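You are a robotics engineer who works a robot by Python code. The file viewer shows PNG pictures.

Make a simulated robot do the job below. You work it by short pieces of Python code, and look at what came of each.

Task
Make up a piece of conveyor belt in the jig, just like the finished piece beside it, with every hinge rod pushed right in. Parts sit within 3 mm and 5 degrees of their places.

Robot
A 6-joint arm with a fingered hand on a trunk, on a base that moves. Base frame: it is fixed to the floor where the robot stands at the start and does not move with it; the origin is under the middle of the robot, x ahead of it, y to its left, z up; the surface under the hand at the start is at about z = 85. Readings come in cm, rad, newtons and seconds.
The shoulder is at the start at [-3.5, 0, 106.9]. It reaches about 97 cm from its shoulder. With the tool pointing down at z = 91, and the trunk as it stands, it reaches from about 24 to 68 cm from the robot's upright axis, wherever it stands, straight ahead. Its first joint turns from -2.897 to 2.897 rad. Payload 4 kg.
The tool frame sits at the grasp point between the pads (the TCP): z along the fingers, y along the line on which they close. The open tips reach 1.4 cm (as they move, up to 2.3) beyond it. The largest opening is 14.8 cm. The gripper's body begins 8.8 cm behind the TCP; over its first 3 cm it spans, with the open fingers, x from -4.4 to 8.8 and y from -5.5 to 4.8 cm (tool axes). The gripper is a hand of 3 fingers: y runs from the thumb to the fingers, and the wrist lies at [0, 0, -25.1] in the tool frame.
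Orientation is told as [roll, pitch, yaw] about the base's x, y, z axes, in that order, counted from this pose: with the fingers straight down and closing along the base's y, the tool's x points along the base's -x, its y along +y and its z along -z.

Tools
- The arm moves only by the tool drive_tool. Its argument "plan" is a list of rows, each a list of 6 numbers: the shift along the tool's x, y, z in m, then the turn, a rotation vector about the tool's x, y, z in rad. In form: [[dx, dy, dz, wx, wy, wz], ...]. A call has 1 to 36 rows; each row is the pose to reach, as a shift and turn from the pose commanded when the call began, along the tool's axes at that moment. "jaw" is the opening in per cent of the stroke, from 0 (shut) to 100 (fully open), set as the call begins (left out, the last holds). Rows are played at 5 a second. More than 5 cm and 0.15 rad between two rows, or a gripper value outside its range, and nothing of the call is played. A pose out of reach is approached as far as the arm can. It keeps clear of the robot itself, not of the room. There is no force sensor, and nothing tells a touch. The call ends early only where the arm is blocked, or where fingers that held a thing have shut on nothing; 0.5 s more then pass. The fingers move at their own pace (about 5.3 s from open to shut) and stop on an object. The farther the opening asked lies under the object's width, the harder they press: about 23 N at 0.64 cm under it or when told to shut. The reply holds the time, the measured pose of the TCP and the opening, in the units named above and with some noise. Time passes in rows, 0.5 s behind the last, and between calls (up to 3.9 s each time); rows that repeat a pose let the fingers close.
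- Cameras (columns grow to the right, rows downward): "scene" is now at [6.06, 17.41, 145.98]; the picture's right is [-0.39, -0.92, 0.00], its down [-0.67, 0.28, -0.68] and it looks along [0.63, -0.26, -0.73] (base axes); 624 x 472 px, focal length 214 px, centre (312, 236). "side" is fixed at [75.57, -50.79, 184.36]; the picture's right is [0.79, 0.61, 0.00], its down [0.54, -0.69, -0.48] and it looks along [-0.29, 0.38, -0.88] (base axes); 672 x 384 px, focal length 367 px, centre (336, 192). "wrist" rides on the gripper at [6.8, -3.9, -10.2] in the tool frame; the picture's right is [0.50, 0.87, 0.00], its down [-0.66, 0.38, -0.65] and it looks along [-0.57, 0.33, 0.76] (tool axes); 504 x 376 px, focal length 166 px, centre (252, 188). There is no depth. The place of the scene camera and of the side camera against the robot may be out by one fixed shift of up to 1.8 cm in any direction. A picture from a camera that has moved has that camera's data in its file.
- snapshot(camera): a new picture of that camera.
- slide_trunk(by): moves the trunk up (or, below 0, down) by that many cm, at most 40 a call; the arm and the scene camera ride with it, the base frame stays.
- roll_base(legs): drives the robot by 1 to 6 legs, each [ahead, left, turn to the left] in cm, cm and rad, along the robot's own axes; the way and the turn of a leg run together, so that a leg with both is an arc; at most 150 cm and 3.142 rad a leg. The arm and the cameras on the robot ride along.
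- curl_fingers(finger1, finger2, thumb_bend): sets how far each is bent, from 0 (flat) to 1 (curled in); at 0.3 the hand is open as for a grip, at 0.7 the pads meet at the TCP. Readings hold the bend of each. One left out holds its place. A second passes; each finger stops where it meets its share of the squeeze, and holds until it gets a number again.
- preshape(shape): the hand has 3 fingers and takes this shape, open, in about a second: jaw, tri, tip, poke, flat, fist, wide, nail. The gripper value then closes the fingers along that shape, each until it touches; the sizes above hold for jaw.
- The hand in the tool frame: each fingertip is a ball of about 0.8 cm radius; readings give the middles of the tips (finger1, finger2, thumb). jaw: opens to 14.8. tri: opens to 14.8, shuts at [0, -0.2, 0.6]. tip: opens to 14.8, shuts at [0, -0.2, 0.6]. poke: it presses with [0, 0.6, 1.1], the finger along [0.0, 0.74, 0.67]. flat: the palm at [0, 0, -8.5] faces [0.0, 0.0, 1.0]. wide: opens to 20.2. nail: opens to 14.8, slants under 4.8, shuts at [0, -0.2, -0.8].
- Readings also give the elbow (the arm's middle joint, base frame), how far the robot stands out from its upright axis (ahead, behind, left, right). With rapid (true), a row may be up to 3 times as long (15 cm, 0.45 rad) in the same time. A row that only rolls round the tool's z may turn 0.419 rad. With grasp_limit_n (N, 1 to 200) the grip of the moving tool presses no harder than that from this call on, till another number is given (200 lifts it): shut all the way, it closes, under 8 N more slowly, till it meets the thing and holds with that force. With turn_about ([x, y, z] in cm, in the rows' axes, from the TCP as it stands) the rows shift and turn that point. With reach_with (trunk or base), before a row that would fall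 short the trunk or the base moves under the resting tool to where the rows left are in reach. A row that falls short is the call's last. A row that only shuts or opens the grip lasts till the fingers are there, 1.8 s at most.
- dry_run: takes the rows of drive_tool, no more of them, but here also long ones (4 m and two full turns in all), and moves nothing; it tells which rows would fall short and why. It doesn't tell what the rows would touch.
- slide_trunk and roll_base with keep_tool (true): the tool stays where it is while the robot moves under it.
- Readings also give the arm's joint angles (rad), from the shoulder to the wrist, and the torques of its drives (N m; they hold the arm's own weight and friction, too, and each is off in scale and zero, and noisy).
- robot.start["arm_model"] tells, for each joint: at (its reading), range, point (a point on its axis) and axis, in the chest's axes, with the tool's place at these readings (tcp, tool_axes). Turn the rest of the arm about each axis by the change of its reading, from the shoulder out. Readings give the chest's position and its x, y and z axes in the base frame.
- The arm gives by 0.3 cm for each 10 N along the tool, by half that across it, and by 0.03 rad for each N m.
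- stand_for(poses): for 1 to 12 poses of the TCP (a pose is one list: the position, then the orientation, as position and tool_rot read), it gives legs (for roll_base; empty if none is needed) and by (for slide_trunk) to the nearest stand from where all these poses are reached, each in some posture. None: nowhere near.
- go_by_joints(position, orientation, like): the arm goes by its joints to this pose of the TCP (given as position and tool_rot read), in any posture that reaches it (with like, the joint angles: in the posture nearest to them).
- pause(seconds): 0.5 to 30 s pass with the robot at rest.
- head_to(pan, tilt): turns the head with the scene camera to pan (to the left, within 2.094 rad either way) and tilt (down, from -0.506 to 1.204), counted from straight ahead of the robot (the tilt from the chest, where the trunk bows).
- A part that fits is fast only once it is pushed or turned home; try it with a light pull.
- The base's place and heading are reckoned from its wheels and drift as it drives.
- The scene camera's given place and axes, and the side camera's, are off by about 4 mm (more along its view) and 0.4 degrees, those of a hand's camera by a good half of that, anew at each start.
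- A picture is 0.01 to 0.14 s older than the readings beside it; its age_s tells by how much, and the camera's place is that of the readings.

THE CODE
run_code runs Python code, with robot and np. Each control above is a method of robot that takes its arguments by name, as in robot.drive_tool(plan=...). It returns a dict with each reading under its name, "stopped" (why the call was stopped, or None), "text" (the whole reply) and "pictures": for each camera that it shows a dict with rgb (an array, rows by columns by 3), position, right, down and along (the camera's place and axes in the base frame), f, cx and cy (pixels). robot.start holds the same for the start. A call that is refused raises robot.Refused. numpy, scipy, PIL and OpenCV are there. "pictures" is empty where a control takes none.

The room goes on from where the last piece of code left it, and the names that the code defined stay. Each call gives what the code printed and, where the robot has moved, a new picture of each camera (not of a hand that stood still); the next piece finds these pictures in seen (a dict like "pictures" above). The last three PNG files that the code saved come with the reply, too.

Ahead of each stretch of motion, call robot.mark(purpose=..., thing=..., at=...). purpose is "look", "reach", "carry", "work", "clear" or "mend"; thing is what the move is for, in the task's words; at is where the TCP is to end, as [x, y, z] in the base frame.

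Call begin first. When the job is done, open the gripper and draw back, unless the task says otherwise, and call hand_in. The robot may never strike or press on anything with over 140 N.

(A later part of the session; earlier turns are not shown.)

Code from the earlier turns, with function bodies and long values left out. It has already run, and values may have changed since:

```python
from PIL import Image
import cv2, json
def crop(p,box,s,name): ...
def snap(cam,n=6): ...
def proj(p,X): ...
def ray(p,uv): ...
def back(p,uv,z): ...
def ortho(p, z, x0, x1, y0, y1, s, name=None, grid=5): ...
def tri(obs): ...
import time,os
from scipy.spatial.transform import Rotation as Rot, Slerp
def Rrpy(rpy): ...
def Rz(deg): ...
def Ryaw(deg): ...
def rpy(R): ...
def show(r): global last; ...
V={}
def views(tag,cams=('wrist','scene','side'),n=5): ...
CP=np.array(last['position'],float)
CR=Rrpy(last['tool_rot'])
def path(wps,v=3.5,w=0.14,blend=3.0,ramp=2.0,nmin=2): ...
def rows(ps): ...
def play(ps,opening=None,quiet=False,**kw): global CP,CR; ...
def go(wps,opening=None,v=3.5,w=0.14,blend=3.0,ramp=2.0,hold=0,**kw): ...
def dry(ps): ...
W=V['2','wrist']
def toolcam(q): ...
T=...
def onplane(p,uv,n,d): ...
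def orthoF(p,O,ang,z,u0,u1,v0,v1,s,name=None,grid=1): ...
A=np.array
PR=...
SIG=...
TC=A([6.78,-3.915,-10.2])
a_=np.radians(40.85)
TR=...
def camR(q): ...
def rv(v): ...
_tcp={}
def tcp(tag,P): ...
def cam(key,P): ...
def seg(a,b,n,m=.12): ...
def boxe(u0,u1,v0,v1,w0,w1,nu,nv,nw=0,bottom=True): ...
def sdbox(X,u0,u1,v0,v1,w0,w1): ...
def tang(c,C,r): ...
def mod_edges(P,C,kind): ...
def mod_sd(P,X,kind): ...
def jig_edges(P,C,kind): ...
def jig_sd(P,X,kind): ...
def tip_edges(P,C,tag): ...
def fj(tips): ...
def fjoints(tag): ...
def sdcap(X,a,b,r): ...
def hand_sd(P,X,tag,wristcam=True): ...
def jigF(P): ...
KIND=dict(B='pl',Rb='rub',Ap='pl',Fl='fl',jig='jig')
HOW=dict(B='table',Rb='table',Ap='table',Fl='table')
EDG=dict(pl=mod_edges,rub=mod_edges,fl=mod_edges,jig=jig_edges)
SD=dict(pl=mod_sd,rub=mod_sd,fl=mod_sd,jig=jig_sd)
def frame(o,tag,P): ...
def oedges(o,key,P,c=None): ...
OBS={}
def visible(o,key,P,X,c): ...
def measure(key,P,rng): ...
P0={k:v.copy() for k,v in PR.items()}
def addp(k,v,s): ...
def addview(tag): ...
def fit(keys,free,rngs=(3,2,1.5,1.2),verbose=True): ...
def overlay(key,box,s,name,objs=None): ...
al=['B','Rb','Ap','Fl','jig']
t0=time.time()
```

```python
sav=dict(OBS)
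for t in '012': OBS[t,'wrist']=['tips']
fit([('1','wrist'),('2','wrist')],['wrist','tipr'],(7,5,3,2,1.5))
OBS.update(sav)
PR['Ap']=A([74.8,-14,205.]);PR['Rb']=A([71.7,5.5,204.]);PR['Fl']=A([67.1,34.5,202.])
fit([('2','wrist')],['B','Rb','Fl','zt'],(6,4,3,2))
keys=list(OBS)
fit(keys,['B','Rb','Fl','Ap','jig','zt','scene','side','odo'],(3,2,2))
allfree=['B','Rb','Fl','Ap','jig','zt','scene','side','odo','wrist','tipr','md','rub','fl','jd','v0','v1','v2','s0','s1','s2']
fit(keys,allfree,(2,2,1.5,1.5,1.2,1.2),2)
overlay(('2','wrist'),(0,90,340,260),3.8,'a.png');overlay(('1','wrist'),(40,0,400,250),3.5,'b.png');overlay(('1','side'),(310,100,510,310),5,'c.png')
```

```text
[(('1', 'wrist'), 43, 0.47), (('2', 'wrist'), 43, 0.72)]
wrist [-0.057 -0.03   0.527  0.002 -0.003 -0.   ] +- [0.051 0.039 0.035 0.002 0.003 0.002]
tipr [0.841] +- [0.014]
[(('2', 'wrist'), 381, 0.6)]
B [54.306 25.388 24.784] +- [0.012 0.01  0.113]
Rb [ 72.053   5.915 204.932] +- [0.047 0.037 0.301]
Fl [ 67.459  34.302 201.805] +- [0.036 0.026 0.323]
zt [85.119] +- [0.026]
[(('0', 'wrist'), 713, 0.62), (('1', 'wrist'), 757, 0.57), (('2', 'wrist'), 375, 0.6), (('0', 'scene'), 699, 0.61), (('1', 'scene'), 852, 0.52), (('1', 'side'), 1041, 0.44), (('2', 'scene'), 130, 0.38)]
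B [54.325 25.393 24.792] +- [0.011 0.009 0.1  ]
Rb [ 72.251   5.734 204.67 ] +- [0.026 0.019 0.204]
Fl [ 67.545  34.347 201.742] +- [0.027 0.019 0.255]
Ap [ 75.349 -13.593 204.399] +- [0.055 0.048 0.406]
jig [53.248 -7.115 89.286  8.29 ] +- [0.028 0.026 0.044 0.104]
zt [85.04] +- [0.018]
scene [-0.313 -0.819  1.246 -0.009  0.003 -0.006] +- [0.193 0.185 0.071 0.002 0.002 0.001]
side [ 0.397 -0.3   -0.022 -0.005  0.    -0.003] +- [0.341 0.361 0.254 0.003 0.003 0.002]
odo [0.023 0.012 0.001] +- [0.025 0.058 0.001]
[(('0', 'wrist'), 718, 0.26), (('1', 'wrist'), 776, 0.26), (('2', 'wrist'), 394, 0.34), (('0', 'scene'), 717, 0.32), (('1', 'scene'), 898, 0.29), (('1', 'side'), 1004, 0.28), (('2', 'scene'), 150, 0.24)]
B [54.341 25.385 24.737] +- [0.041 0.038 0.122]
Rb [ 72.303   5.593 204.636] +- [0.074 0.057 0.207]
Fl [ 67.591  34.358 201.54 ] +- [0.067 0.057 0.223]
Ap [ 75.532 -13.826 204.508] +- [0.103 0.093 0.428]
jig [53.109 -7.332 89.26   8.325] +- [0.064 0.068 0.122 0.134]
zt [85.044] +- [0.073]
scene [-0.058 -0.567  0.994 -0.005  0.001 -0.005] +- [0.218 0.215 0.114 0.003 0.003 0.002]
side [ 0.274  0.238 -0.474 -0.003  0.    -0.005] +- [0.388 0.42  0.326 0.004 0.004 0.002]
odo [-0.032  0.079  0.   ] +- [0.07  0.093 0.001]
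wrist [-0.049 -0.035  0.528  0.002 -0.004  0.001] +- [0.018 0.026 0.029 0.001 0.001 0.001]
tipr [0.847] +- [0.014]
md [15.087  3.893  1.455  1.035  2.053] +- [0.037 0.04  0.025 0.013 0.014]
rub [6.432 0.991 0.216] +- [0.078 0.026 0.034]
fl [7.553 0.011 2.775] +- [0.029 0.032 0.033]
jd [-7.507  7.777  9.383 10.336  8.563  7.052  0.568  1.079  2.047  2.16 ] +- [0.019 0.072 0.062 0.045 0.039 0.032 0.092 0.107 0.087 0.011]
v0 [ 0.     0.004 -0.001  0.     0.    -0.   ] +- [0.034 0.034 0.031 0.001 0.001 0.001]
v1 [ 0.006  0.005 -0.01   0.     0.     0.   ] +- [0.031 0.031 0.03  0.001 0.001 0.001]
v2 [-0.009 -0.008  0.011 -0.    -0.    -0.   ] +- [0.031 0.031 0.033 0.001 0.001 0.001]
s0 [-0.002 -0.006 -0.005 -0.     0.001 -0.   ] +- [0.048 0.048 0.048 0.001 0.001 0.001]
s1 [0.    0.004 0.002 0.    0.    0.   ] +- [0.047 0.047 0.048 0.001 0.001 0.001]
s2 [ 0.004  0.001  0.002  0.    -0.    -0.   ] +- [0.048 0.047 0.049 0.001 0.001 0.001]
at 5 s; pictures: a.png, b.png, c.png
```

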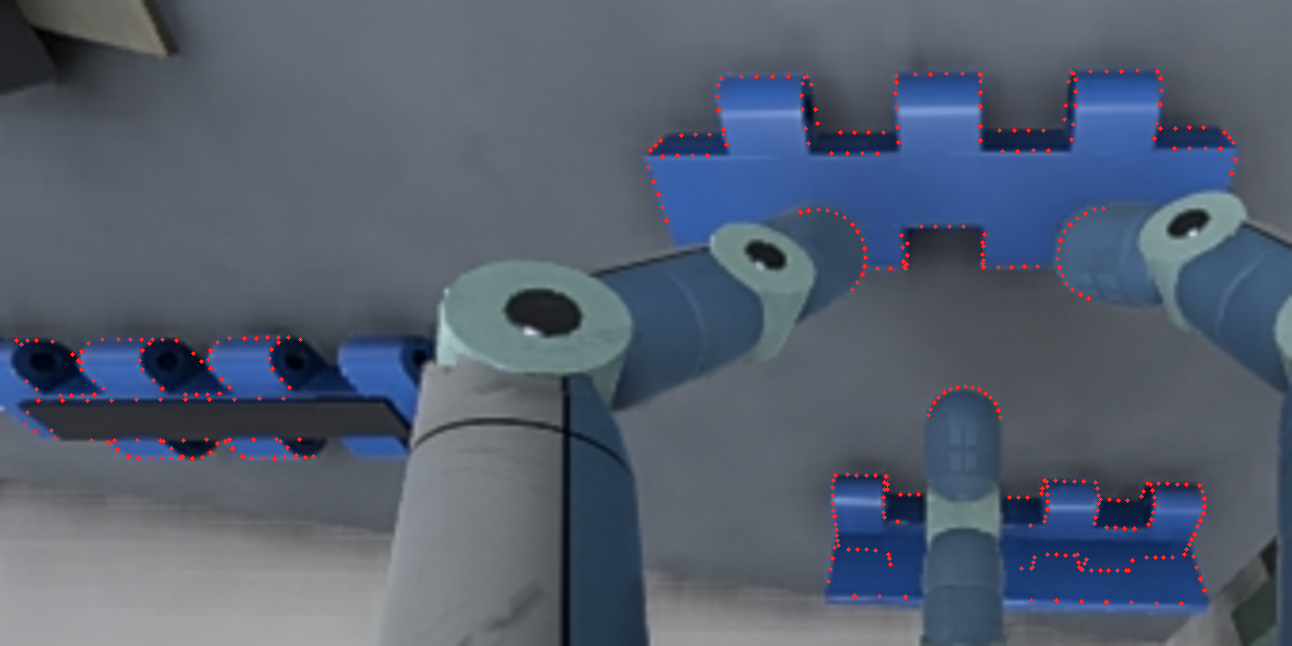

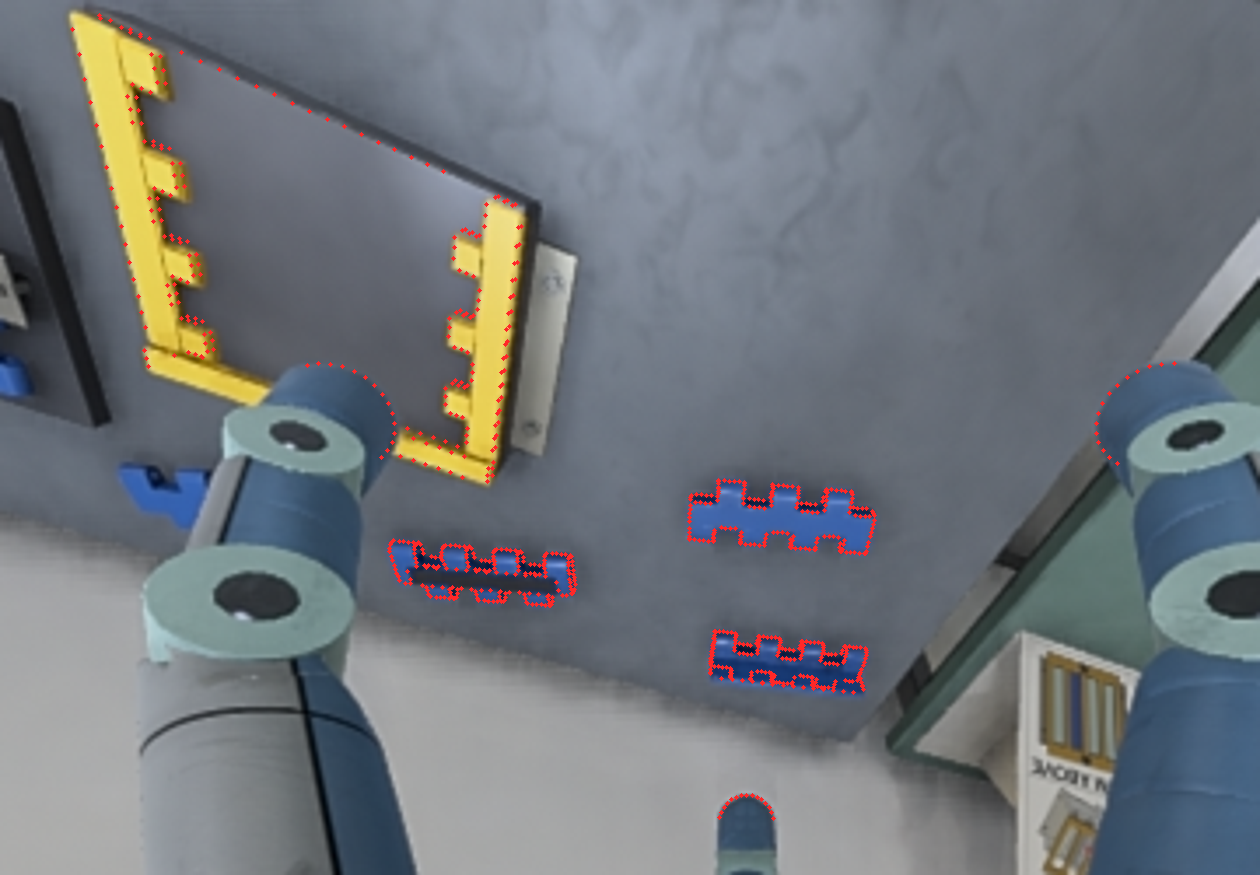

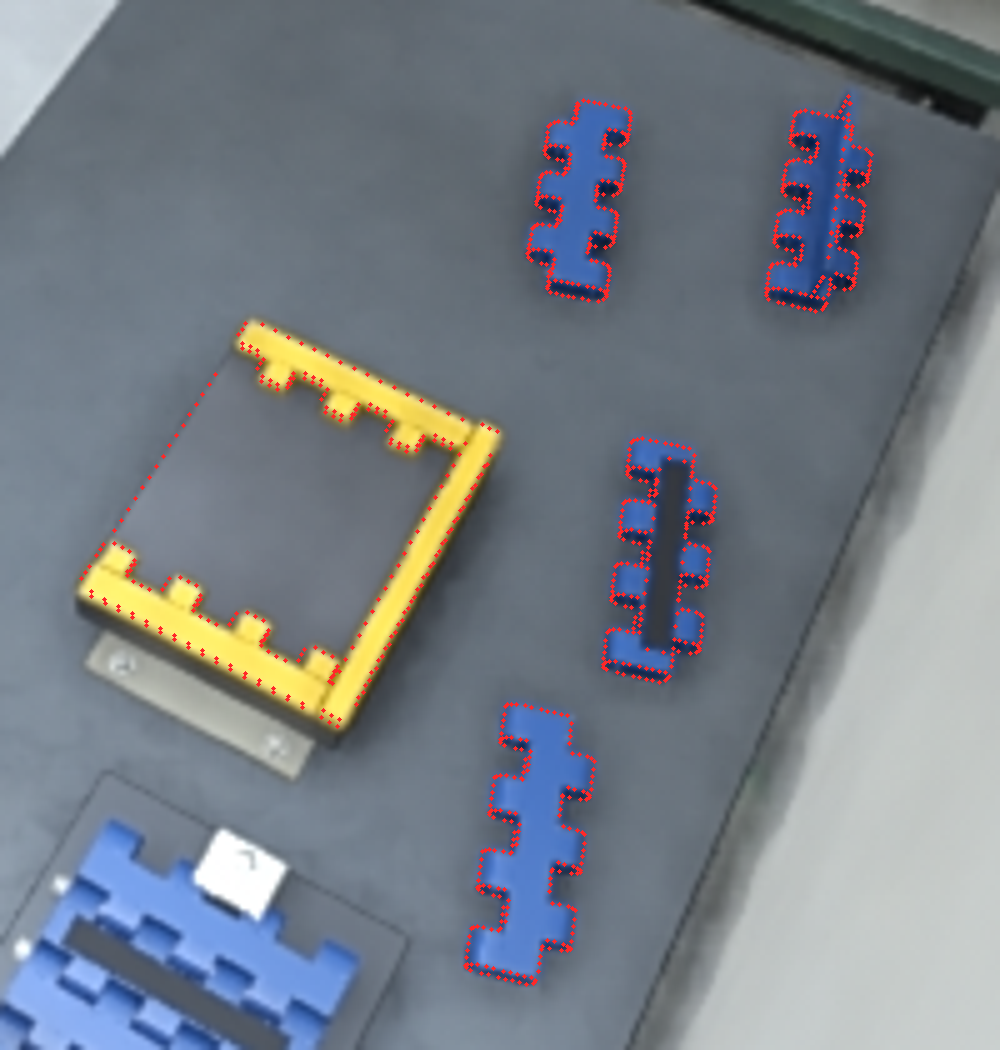

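```python
PR['fl']=A([7.5,.2,2.8]);P0['fl']=PR['fl'].copy();SIG['fl']=[.2,.01,.5]
def bend(r): return float(0.3+(8.2-r)/18.5)
def radii(r=None):
    t=A((r or last)['fingertips']); return np.c_[np.hypot(t[:,0],t[:,1]),t[:,2]].round(2).tolist()
def dirv(deg): return A([np.cos(np.radians(deg)),np.sin(np.radians(deg)),0])
b=PR['B']; # pair at v=-1.175 from the TCP, single at +2.95: middle at +0.89
gp=A([b[0],b[1],0])-0.87*dirv(b[2])
robot.mark(purpose='reach',thing='plain belt module',at=[gp[0],gp[1],86.9])
r=robot.curl_fingers(finger1=bend(2.35),thumb_bend=bend(2.35),finger2=bend(2.95)); show(r); print(radii())
r=go([(gp+[0,0,88.4],Ryaw(b[2]-30))],v=2)
views('3'); addview('3'); OBS['3','wrist']=['B','Rb','Fl','tips']
fit([('3','wrist')],['v3'],(3,2,1.5),2)
allfree+=['v3']
fit(list(OBS),allfree,(2,1.5,1.2))
overlay(('3','wrist'),(110,100,400,280),4.4,'a.png')
def tips_in(o,tag):
    p,R=tcp(tag,PR); X=A(V[tag,'wrist']['rd']['fingertips'])@R.T+p; p,R=frame(o,tag,PR); return (X-p)@R
print(tips_in('B','3'))
```

```text
t 6.3 stop None pos [54.34, 25.92, 92.46] rot [-0.057  0.    -5.959] open 2.77 bend [0.61, 0.58, 0.61]
  tips [[2.19, 1.23, 0.62], [-2.57, 1.54, 0.62], [0.03, -2.4, 0.64]] q [-0.536, 0.433, 0.0, 1.663, -0.112, 0.902, -0.869] tau [-0.72, -17.41, 0.35, -7.52, 0.02, -0.05, -0.05] chest [5.02, -0.02, 107.33] base [11.55, 0.21, -0.003]
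[[2.51, 0.62], [3.0, 0.62], [2.4, 0.64]]
t 7.6 stop None pos [53.56, 24.89, 88.33] rot [-0.115  0.057 -5.5  ] open 2.77 bend [0.61, 0.58, 0.61]
  tips [[2.19, 1.23, 0.62], [-2.57, 1.54, 0.62], [0.03, -2.4, 0.64]] q [-0.52, 0.468, 0.0, 1.74, -0.119, 0.791, -0.878] tau [-1.41, -16.8, 0.17, -6.69, 0.0, -0.12, -0.02] chest [5.02, -0.02, 107.33] base [11.55, 0.21, -0.003]
  err pos [ 0.01  -0.131 -0.07 ] rot deg [-0.109  0.068 -0.237] rows 5
[(('3', 'wrist'), 252, 0.4)]
v3 [ 0.001  0.043  0.071  0.    -0.     0.001] +- [0.019 0.018 0.015 0.001 0.001 0.001]
[(('0', 'wrist'), 722, 0.29), (('1', 'wrist'), 729, 0.27), (('2', 'wrist'), 375, 0.35), (('0', 'scene'), 674, 0.33), (('1', 'scene'), 848, 0.29), (('1', 'side'), 982, 0.28), (('2', 'scene'), 149, 0.24), (('3', 'wrist'), 240, 0.29)]
B [54.346 25.369 24.69 ] +- [0.034 0.031 0.121]
Rb [ 72.31    5.54  204.563] +- [0.063 0.049 0.187]
Fl [ 67.635  34.343 201.422] +- [0.056 0.047 0.217]
Ap [ 75.543 -13.884 204.483] +- [0.095 0.083 0.431]
jig [53.121 -7.382 88.772  8.324] +- [0.06  0.058 0.104 0.127]
zt [84.953] +- [0.055]
scene [-0.112 -0.61   1.009 -0.006  0.002 -0.005] +- [0.218 0.211 0.11  0.003 0.003 0.002]
side [ 0.213  0.302 -0.503 -0.003  0.001 -0.005] +- [0.389 0.425 0.313 0.004 0.004 0.002]
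odo [-0.02   0.031  0.001] +- [0.066 0.091 0.001]
wrist [-0.057 -0.033  0.52   0.003 -0.004  0.001] +- [0.016 0.021 0.026 0.001 0.001 0.001]
tipr [0.845] +- [0.011]
md [15.091  3.857  1.484  1.035  2.06 ] +- [0.033 0.034 0.019 0.013 0.012]
rub [6.421 1.019 0.227] +- [0.075 0.022 0.026]
fl [7.521 0.199 2.777] +- [0.027 0.01  0.089]
jd [-7.51   7.783  9.376 10.336  8.574  7.07   1.017  1.499  2.007  2.161] +- [0.019 0.06  0.058 0.037 0.035 0.026 0.067 0.094 0.064 0.011]
[[-2.141 -2.216  2.848]
 [-0.019  2.056  2.84 ]
 [ 2.083 -2.171  2.831]]
at 8 s; pictures: scene, wrist, side, a.png
```

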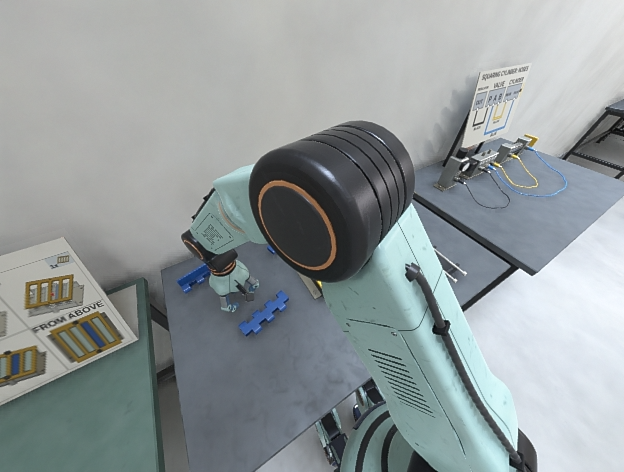

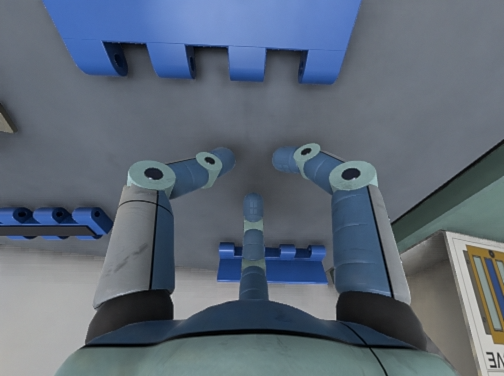

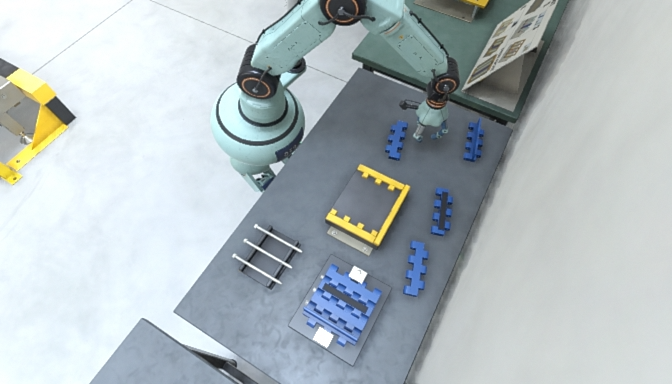

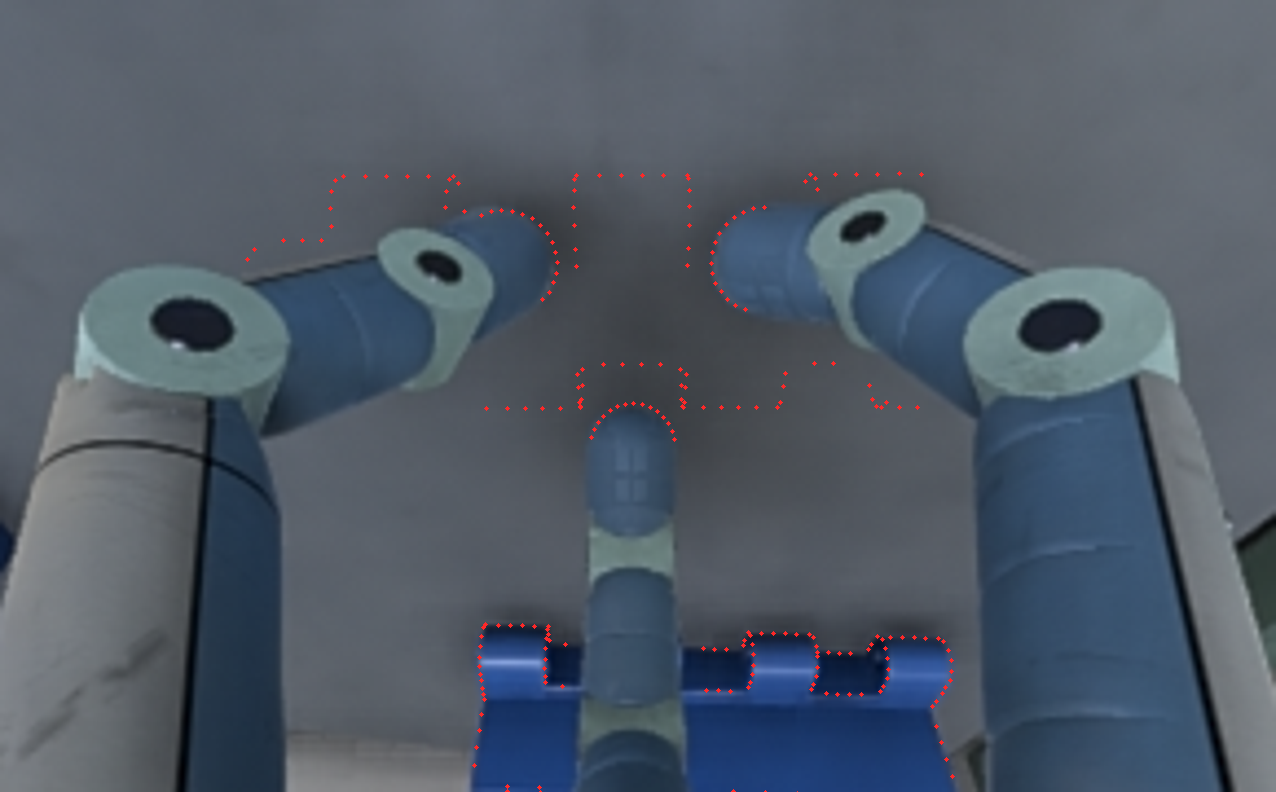

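```python
def newobj(k,kind,how,v,s): KIND[k]=kind;HOW[k]=how;addp(k,v,s)
c=cam(('3','wrist'),PR); X=back(c,A([209.5,43.]),86.45); a=back(c,A([[128,40.],[285,46]]),86.45); d=a[1]-a[0]; th=np.degrees(np.arctan2(d[1],d[0]))-90
X=X-1.03*dirv(th); print(X,th)
newobj('B2','pl','table',[X[0],X[1],th],[2,2,5])
OBS['3','wrist']=['B2','Rb','Fl','tips'];OBS['3','side']=['B2','Rb','Ap','Fl','jig'];OBS['3','scene']=['B2']
fit([('3','wrist'),('3','side'),('3','scene')],['B2'],(6,4,3,2,1.5))
allfree+=['B2','s3']
fit(list(OBS),allfree,(2,1.5,1.2,1.2))
overlay(('3','wrist'),(30,0,380,110),3.6,'a.png');overlay(('3','side'),(310,100,510,310),5,'b.png');overlay(('1','wrist'),(50,0,210,150),7,'c.png')
q=snap('wrist',3); print(np.abs(q['f64']-V['3','wrist']['f64']).max(), np.abs(q['f64']-V['3','wrist']['f64'])[:100].mean())
```

```text
[46.615 19.26  86.45 ] 22.686392604348512
[(('3', 'wrist'), 344, 0.42), (('3', 'side'), 1016, 0.38), (('3', 'scene'), 176, 0.23)]
B2 [46.795 19.141 22.479] +- [0.007 0.008 0.078]
[(('0', 'wrist'), 716, 0.26), (('1', 'wrist'), 737, 0.26), (('2', 'wrist'), 374, 0.34), (('0', 'scene'), 691, 0.3), (('1', 'scene'), 868, 0.27), (('1', 'side'), 1016, 0.26), (('2', 'scene'), 150, 0.25), (('3', 'wrist'), 331, 0.31), (('3', 'side'), 1000, 0.25), (('3', 'scene'), 193, 0.2)]
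B [54.357 25.376 24.686] +- [0.033 0.03  0.121]
Rb [ 72.316   5.54  204.617] +- [0.061 0.048 0.178]
Fl [ 67.66   34.352 201.413] +- [0.053 0.045 0.209]
Ap [ 75.532 -13.891 204.431] +- [0.088 0.078 0.332]
jig [53.341 -7.338 89.281  8.294] +- [0.061 0.054 0.12  0.123]
zt [84.963] +- [0.053]
scene [-0.07  -0.529  0.966 -0.005  0.002 -0.004] +- [0.21  0.208 0.108 0.003 0.003 0.002]
side [ 0.334  0.747 -0.285  0.001  0.    -0.004] +- [0.306 0.353 0.257 0.003 0.003 0.002]
odo [-0.081  0.052  0.   ] +- [0.067 0.091 0.001]
wrist [-0.057 -0.051  0.517  0.001 -0.004  0.001] +- [0.015 0.019 0.026 0.001 0.001 0.001]
tipr [0.847] +- [0.011]
md [15.104  3.844  1.49   1.041  2.047] +- [0.031 0.029 0.017 0.01  0.01 ]
rub [6.424 1.009 0.235] +- [0.072 0.022 0.025]
fl [7.529 0.199 2.775] +- [0.026 0.01  0.088]
jd [-7.504  7.604  9.209 10.428  8.53   7.017  0.404  0.921  1.642  2.17 ] +- [0.019 0.051 0.043 0.049 0.038 0.039 0.122 0.118 0.056 0.01 ]
B2 [46.802 19.147 22.488] +- [0.031 0.03  0.107]
3.0 0.6297857142857145
at 8 s; pictures: a.png, b.png, c.png
```

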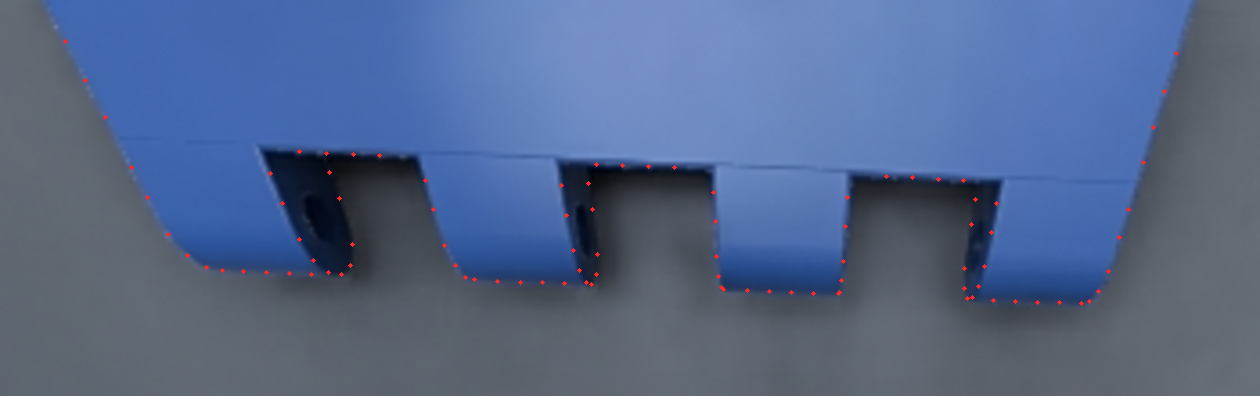

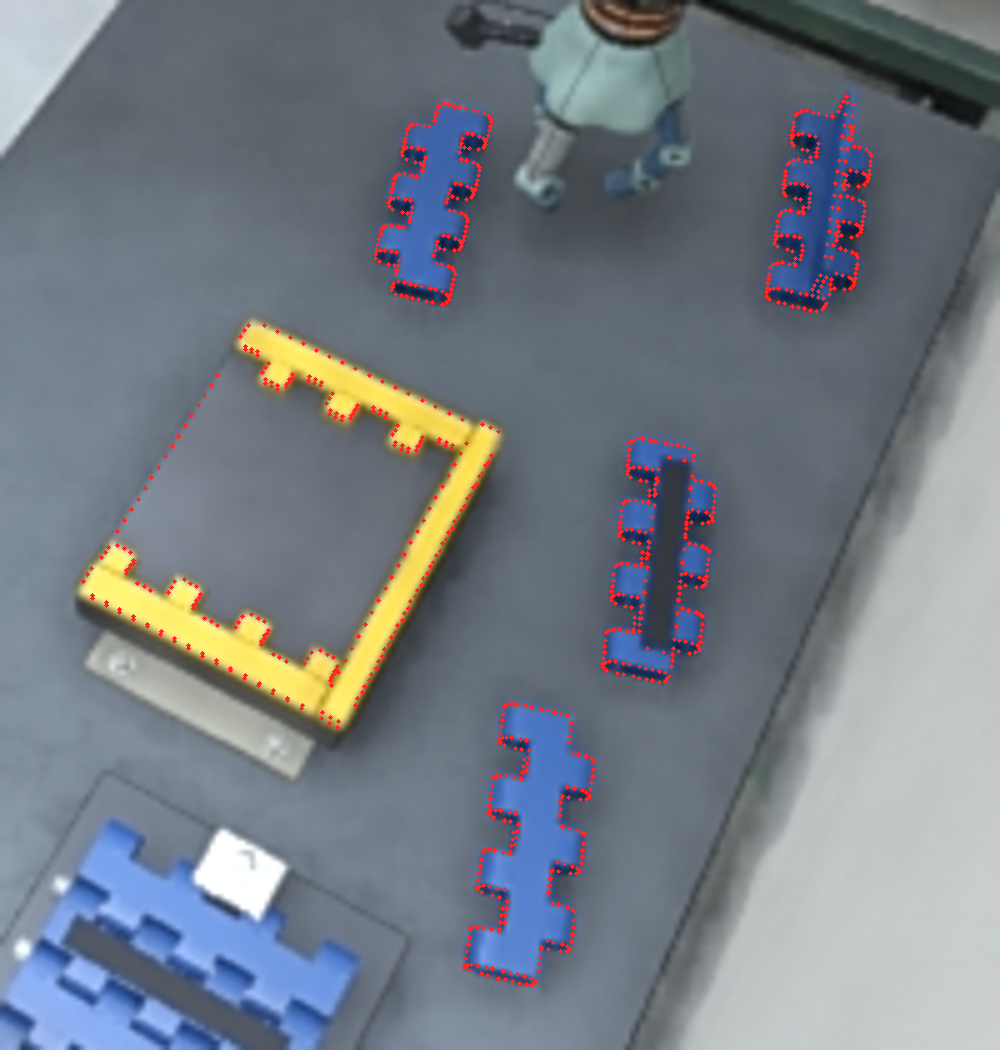

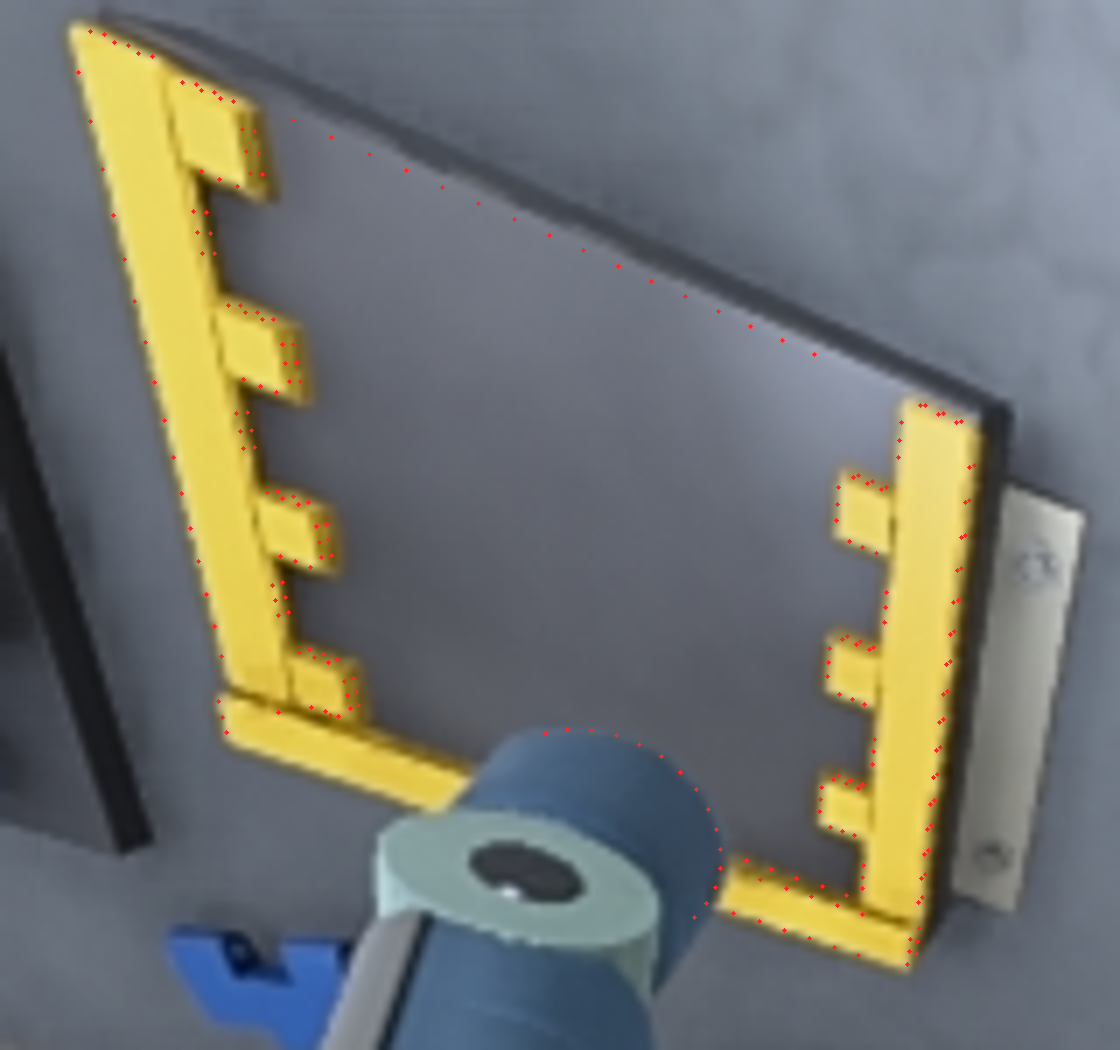

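```python
b=PR['B2']; gp=A([b[0],b[1],0])-0.87*dirv(b[2])
robot.mark(purpose='reach',thing='plain belt module',at=[gp[0],gp[1],86.85])
Rg=Ryaw(b[2]-30)
r=go([((CP+gp+[0,0,88.4])/2+[0,0,2.0],Ryaw(b[2]-29)),(gp+[0,0,88.4],Rg)],v=2,hold=1)
views('4'); addview('4'); OBS['4','wrist']=['B2','Rb','Fl','tips']
fit([('4','wrist')],['v4'],(3,2,1.5),2)
overlay(('4','wrist'),(0,0,504,300),2.6,'a.png',['B2','Rb','Fl','tips','jig'])
print(tips_in('B2','4'))
```

```text
t 9.7 stop None pos [46.02, 18.8, 88.33] rot [ 0.057 -0.057 -7.448] open 2.77 bend [0.61, 0.58, 0.61]
  tips [[2.19, 1.23, 0.62], [-2.57, 1.54, 0.62], [0.03, -2.4, 0.64]] q [-0.478, 0.279, 0.0, 2.093, -0.133, 0.621, -0.859] tau [-0.41, -13.79, 0.2, -5.69, 0.02, -0.09, -0.13] chest [5.02, -0.02, 107.33] base [11.55, 0.21, -0.003]
  err pos [ 0.022 -0.014 -0.07 ] rot deg [ 0.049 -0.064  0.063] rows 9
[(('4', 'wrist'), 220, 0.4)]
v4 [ 0.034  0.02  -0.01   0.    -0.    -0.   ] +- [0.017 0.013 0.019 0.001 0.001 0.001]
[[-2.181 -2.179  2.789]
 [-0.068  2.098  2.796]
 [ 2.043 -2.124  2.765]]
at 10 s; pictures: scene, wrist, side, a.png
```

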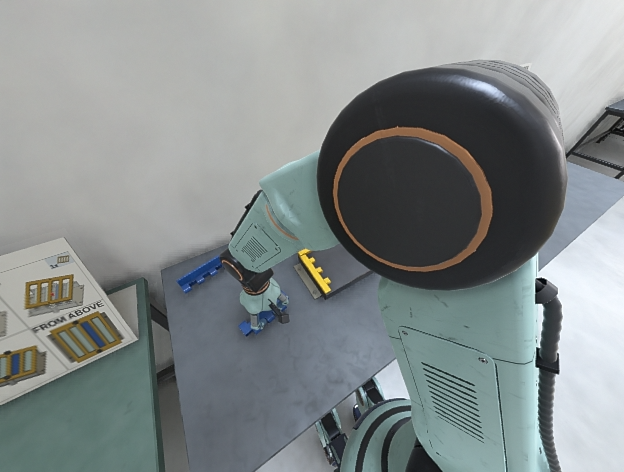

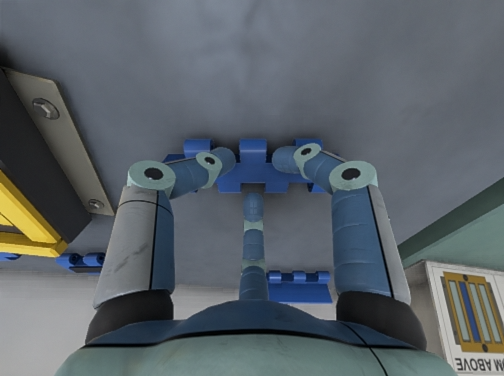

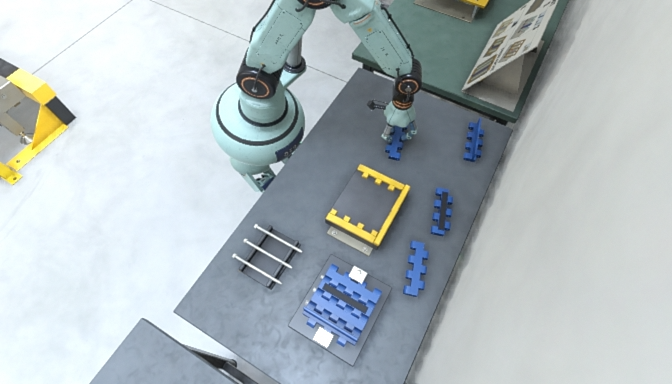

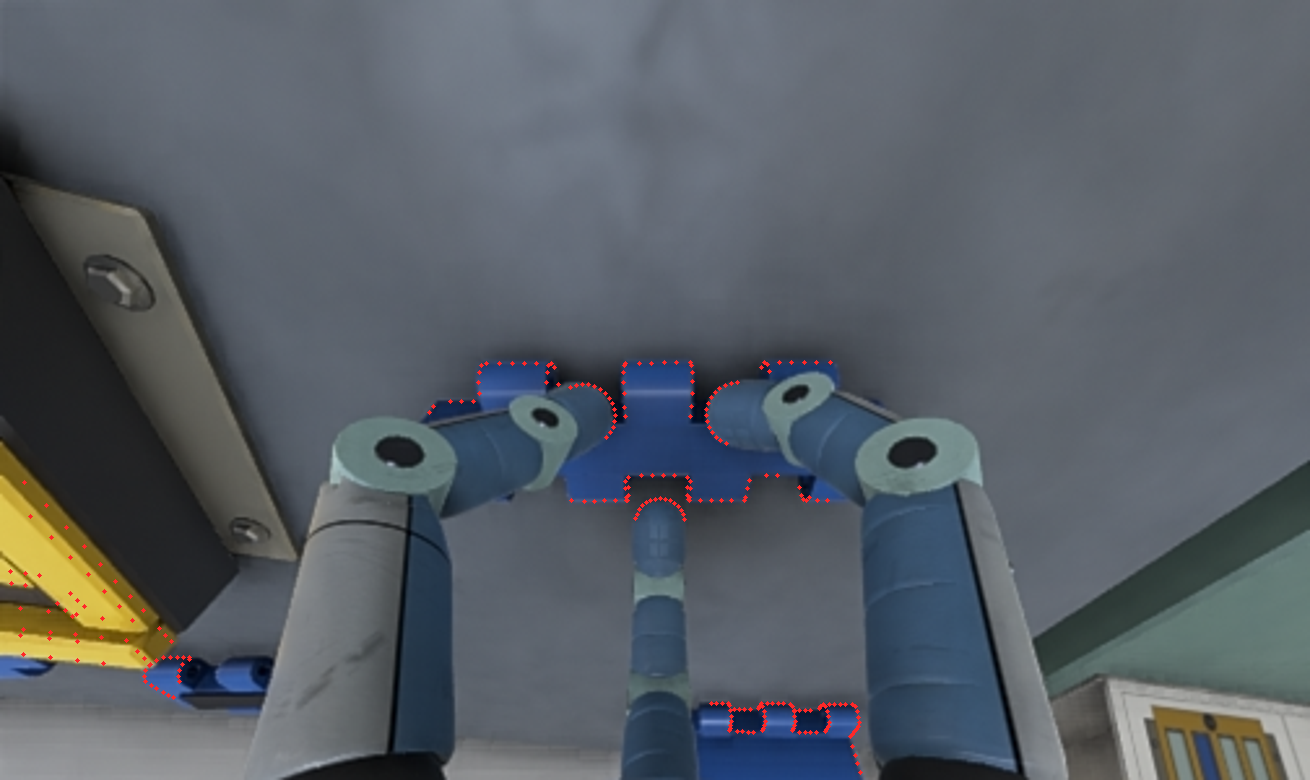

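```python
r=go([(CP+0.12*dirv(b[2]-90)+[0,0,-1.5],None)],v=1,grasp_limit_n=12)
views('5',('wrist',)); addview('5'); OBS['5','wrist']=['B2','Fl','tips']
fit([('5','wrist')],['v5'],(3,2,1.5),2); print(tips_in('B2','5'))
r=play([(CP,CR)]*2,opening=0,grasp_limit_n=12); print(radii())
views('6',('wrist',)); addview('6')
def inhand(k,src,tag,srctag=None):
    p,R=tcp(srctag or tag,PR); po,Ro=frame(src,srctag or tag,PR)
    newobj(k,KIND[src],('hand',R.T@Ro),np.r_[Ro.T@(po-p),0,0,0],[.5,.5,.3,5,5,5])
inhand('Bh','B2','6'); OBS['6','wrist']=['Bh','Fl','tips']
fit([('6','wrist')],['Bh'],(5,3,2,1.5)); print(tips_in('Bh','6'))
overlay(('5','wrist'),(130,100,380,240),5,'a.png');overlay(('6','wrist'),(130,100,380,240),5,'b.png')
```

```text
t 11.0 stop None pos [46.06, 18.69, 86.83] rot [ 0.057  0.057 -7.563] open 2.77 bend [0.61, 0.58, 0.61]
  tips [[2.19, 1.23, 0.62], [-2.57, 1.54, 0.62], [0.03, -2.4, 0.64]] q [-0.471, 0.307, 0.0, 2.1, -0.14, 0.583, -0.857] tau [-0.67, -14.68, 0.31, -5.52, -0.01, -0.16, -0.03] chest [5.02, -0.02, 107.33] base [11.55, 0.21, -0.003]
  err pos [ 0.016 -0.013 -0.07 ] rot deg [ 0.064  0.049 -0.051] rows 4
[(('5', 'wrist'), 187, 0.42)]
v5 [ 0.044  0.028  0.081  0.001 -0.001  0.   ] +- [0.018 0.014 0.019 0.001 0.001 0.001]
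[[-2.026 -2.203  1.311]
 [ 0.088  2.074  1.314]
 [ 2.198 -2.149  1.285]]
t 12.5 stop None pos [46.06, 18.68, 86.79] rot [ 0.057  0.057 -7.563] open 2.66 bend [0.65, 0.62, 0.64]
  tips [[1.58, 0.97, 0.44], [-2.01, 1.17, 0.53], [0.04, -1.86, 0.46]] q [-0.471, 0.309, 0.0, 2.101, -0.14, 0.583, -0.857] tau [-0.64, -14.59, 0.35, -6.21, 0.05, -0.06, -0.06] chest [5.02, -0.02, 107.33] base [11.55, 0.21, -0.003]
  err pos [ 0.016 -0.023 -0.11 ] rot deg [ 0.064  0.049 -0.051] rows 2
[[1.85, 0.44], [2.33, 0.53], [1.86, 0.46]]
[(('6', 'wrist'), 135, 0.66)]
Bh [-0.045  0.855 -1.845 -0.526  0.714  0.512] +- [0.019 0.039 0.044 0.789 0.537 0.364]
[[-1.619 -1.735  1.37 ]
 [ 0.034  1.458  1.329]
 [ 1.601 -1.848  1.386]]
at 12 s; pictures: scene, wrist, side, a.png, b.png
```

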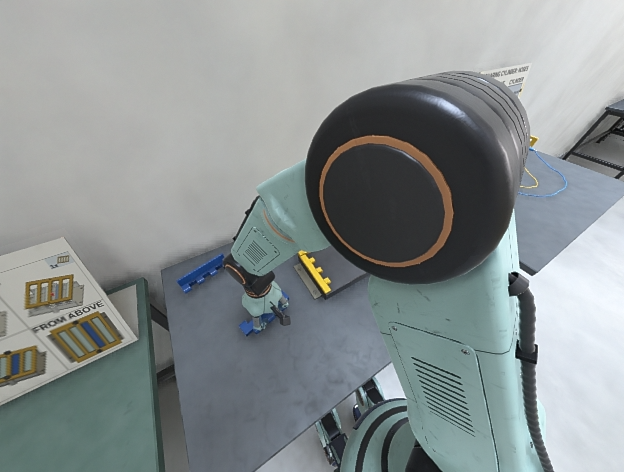

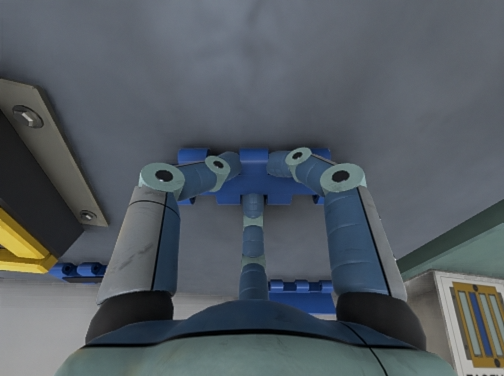

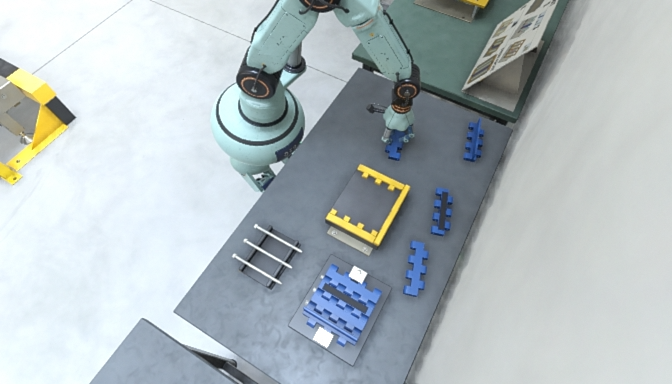

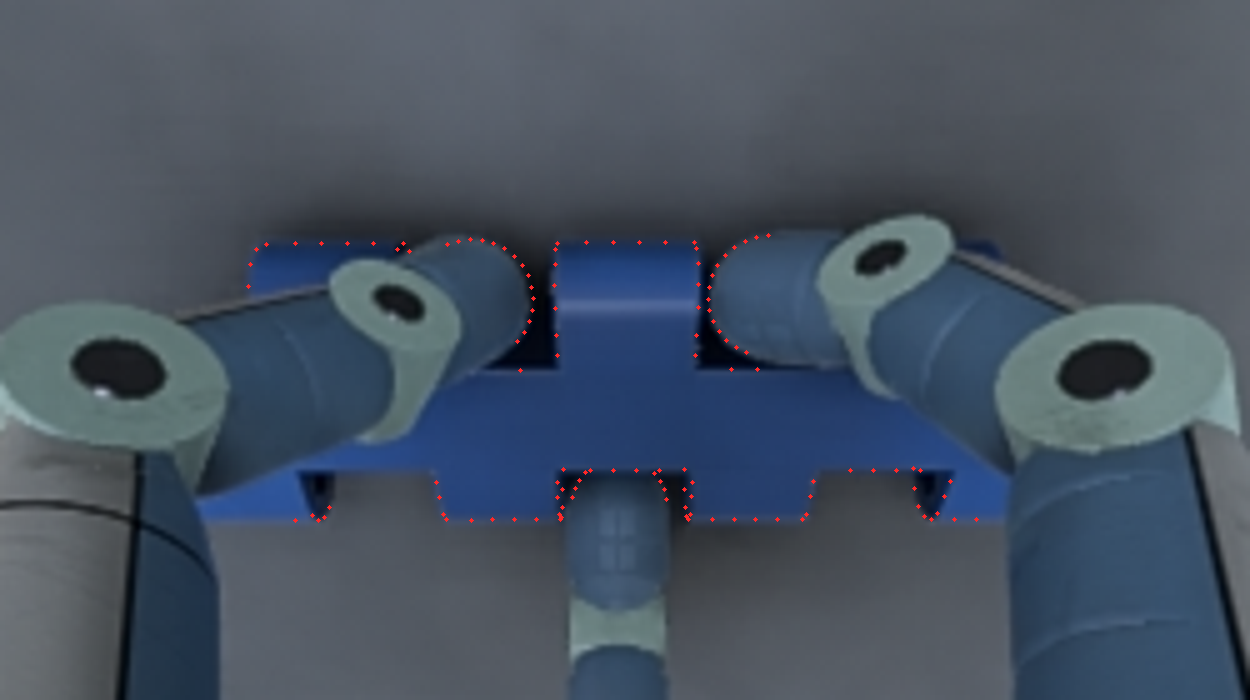

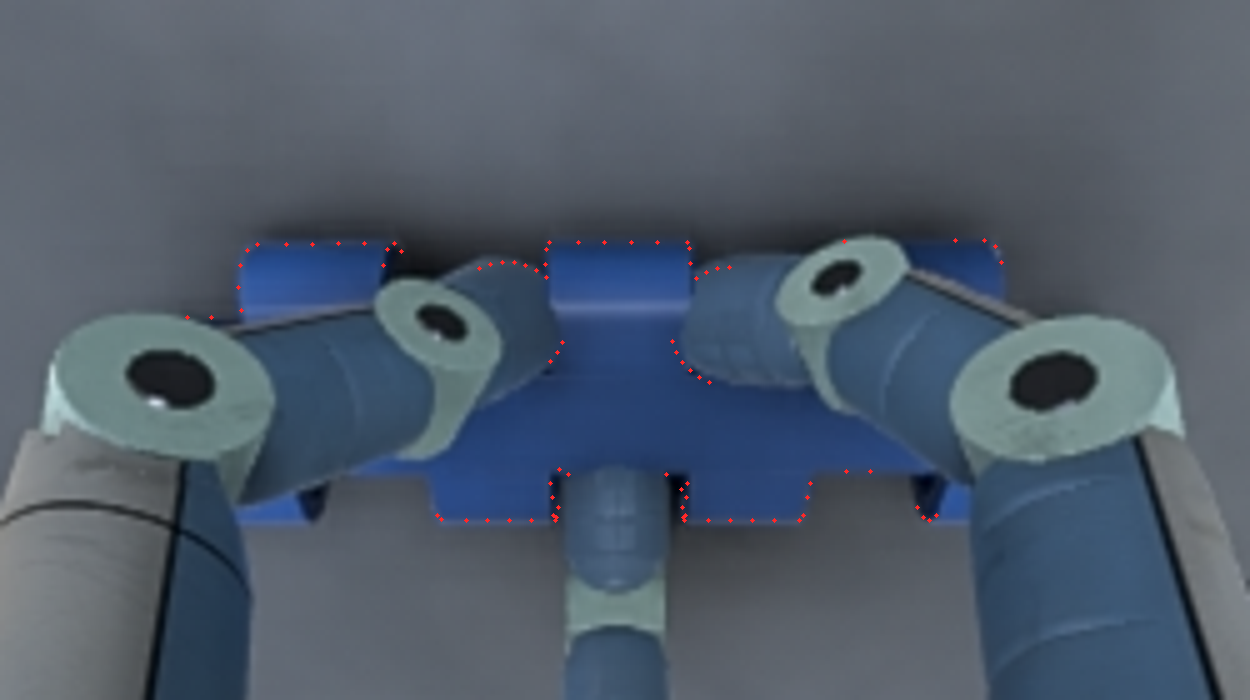

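```python
def J2B(u,v,w): p,R=jigF(PR); return p+R@A([u,v,w],float)
def handpose(o,p_obj,R_obj):
    x=PR[o]; Rh=HOW[o][1]; R=R_obj@(Rh@rv(np.radians(x[3:6]))).T; return p_obj-R@Rh@x[:3],R
robot.mark(purpose='carry',thing='plain belt module',at=list(J2B(0,4.5,1.6)))
r=go([(CP+[0,0,2.0],None)],v=1)
views('7',('wrist',)); addview('7'); del OBS['6','wrist']; OBS['7','wrist']=['Bh','Fl']
fit([('7','wrist')],['Bh'],(3,2,1.5)); print(tips_in('Bh','7'))
overlay(('7','wrist'),(130,100,380,240),5,'a.png')
```

```text
t 13.6 stop None pos [45.91, 18.6, 88.9] rot [ 0.057 -0.057 -7.563] open 2.66 bend [0.65, 0.62, 0.64]
  tips [[1.58, 0.97, 0.44], [-2.01, 1.17, 0.53], [0.04, -1.86, 0.46]] q [-0.475, 0.265, 0.0, 2.089, -0.129, 0.635, -0.866] tau [-0.99, -13.82, 0.04, -6.65, 0.05, -0.01, -0.01] chest [5.01, -0.02, 107.33] base [11.55, 0.21, -0.003]
  err pos [-0.134 -0.103  0.   ] rot deg [ 0.049 -0.064 -0.051] rows 4
[(('7', 'wrist'), 138, 0.39)]
Bh [-0.047  0.852 -1.855 -0.262  0.393  0.409] +- [0.016 0.035 0.04  0.653 0.443 0.297]
[[-1.606 -1.729  1.398]
 [ 0.042  1.468  1.333]
 [ 1.614 -1.835  1.396]]
at 14 s; pictures: scene, wrist, side, a.png
```

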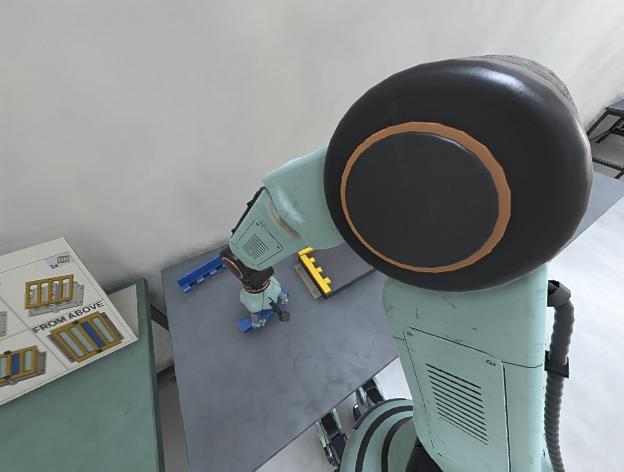

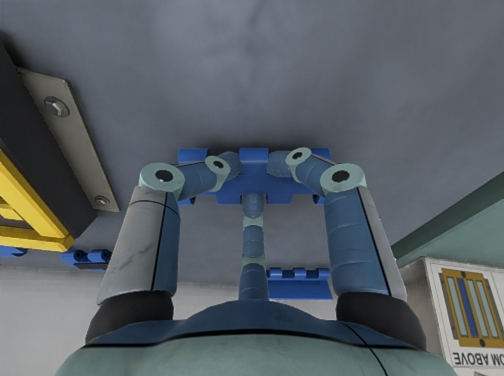

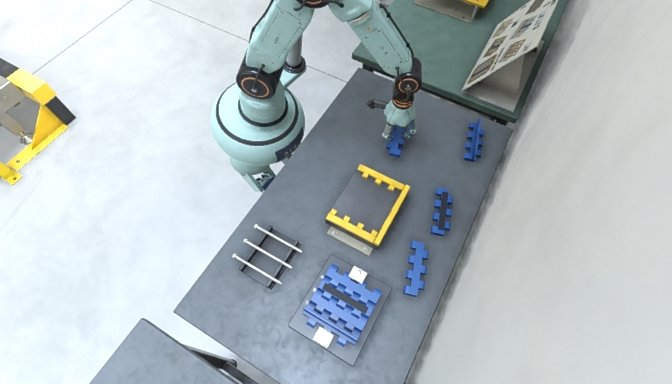

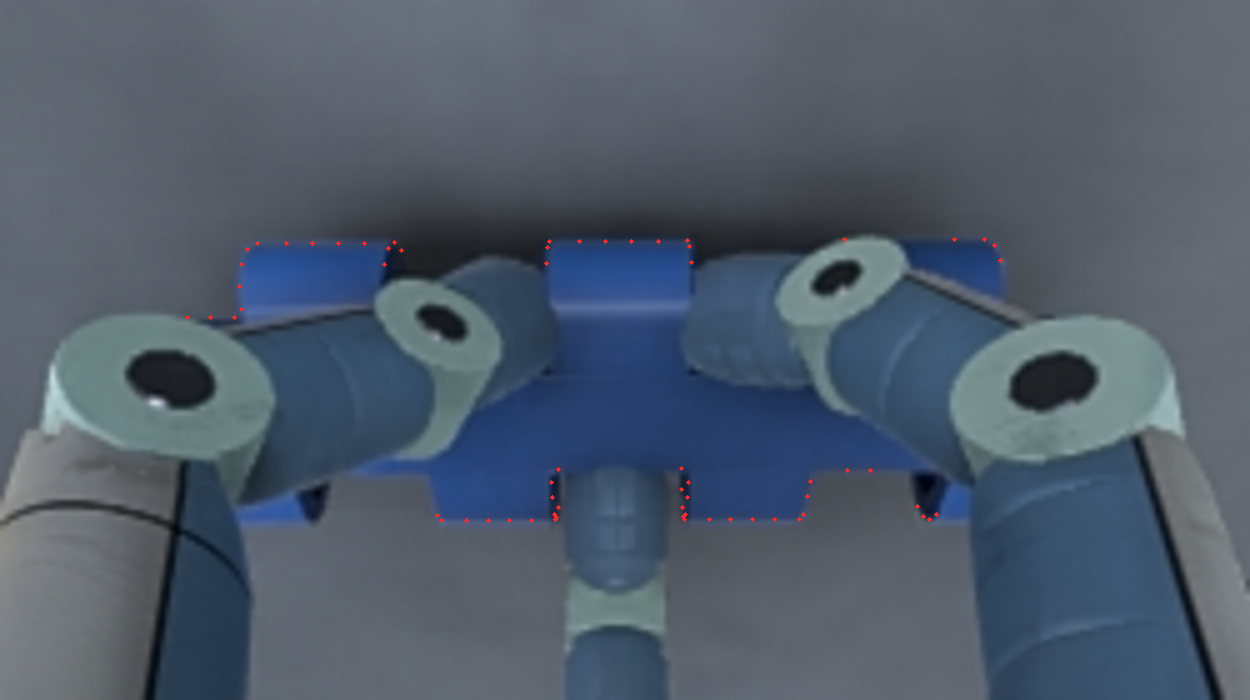

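```python
p,R=handpose('Bh',J2B(0,4.3,2.0),jigF(PR)[1]); print(p,np.degrees(rpy(R)))
r=go([(CP+[0.3,-1,6.5],Ryaw(0)),(p+[0,0,2.5],R),(p,R)],v=3,w=.13,hold=1)
views('8'); addview('8'); OBS['8','wrist']=['Bh','jig']
overlay(('8','wrist'),(0,0,504,300),2.6,'a.png',['Bh','Rb','Fl','jig'])
crop(V['8','wrist'],(0,0,504,300),2.6,'b.png')
```

```text
[52.873 -3.93  93.133] [-0.145 -0.409 67.845]
t 17.0 stop None pos [52.82, -3.98, 92.92] rot [ 0.    -0.344 68.067] open 2.63 bend [0.64, 0.62, 0.64]
  tips [[1.62, 0.91, 0.52], [-2.01, 1.17, 0.53], [0.04, -1.86, 0.46]] q [0.099, 0.223, 0.0, 1.967, 0.035, 0.778, -2.88] tau [0.16, -15.24, 0.18, -7.29, -0.06, -0.14, -0.05] chest [5.04, -0.03, 107.33] base [11.55, 0.21, -0.003]
  err pos [-0.053 -0.05  -0.213] rot deg [-0.006  0.159  0.223] rows 16
at 17 s; pictures: scene, wrist, side, a.png, b.png
```

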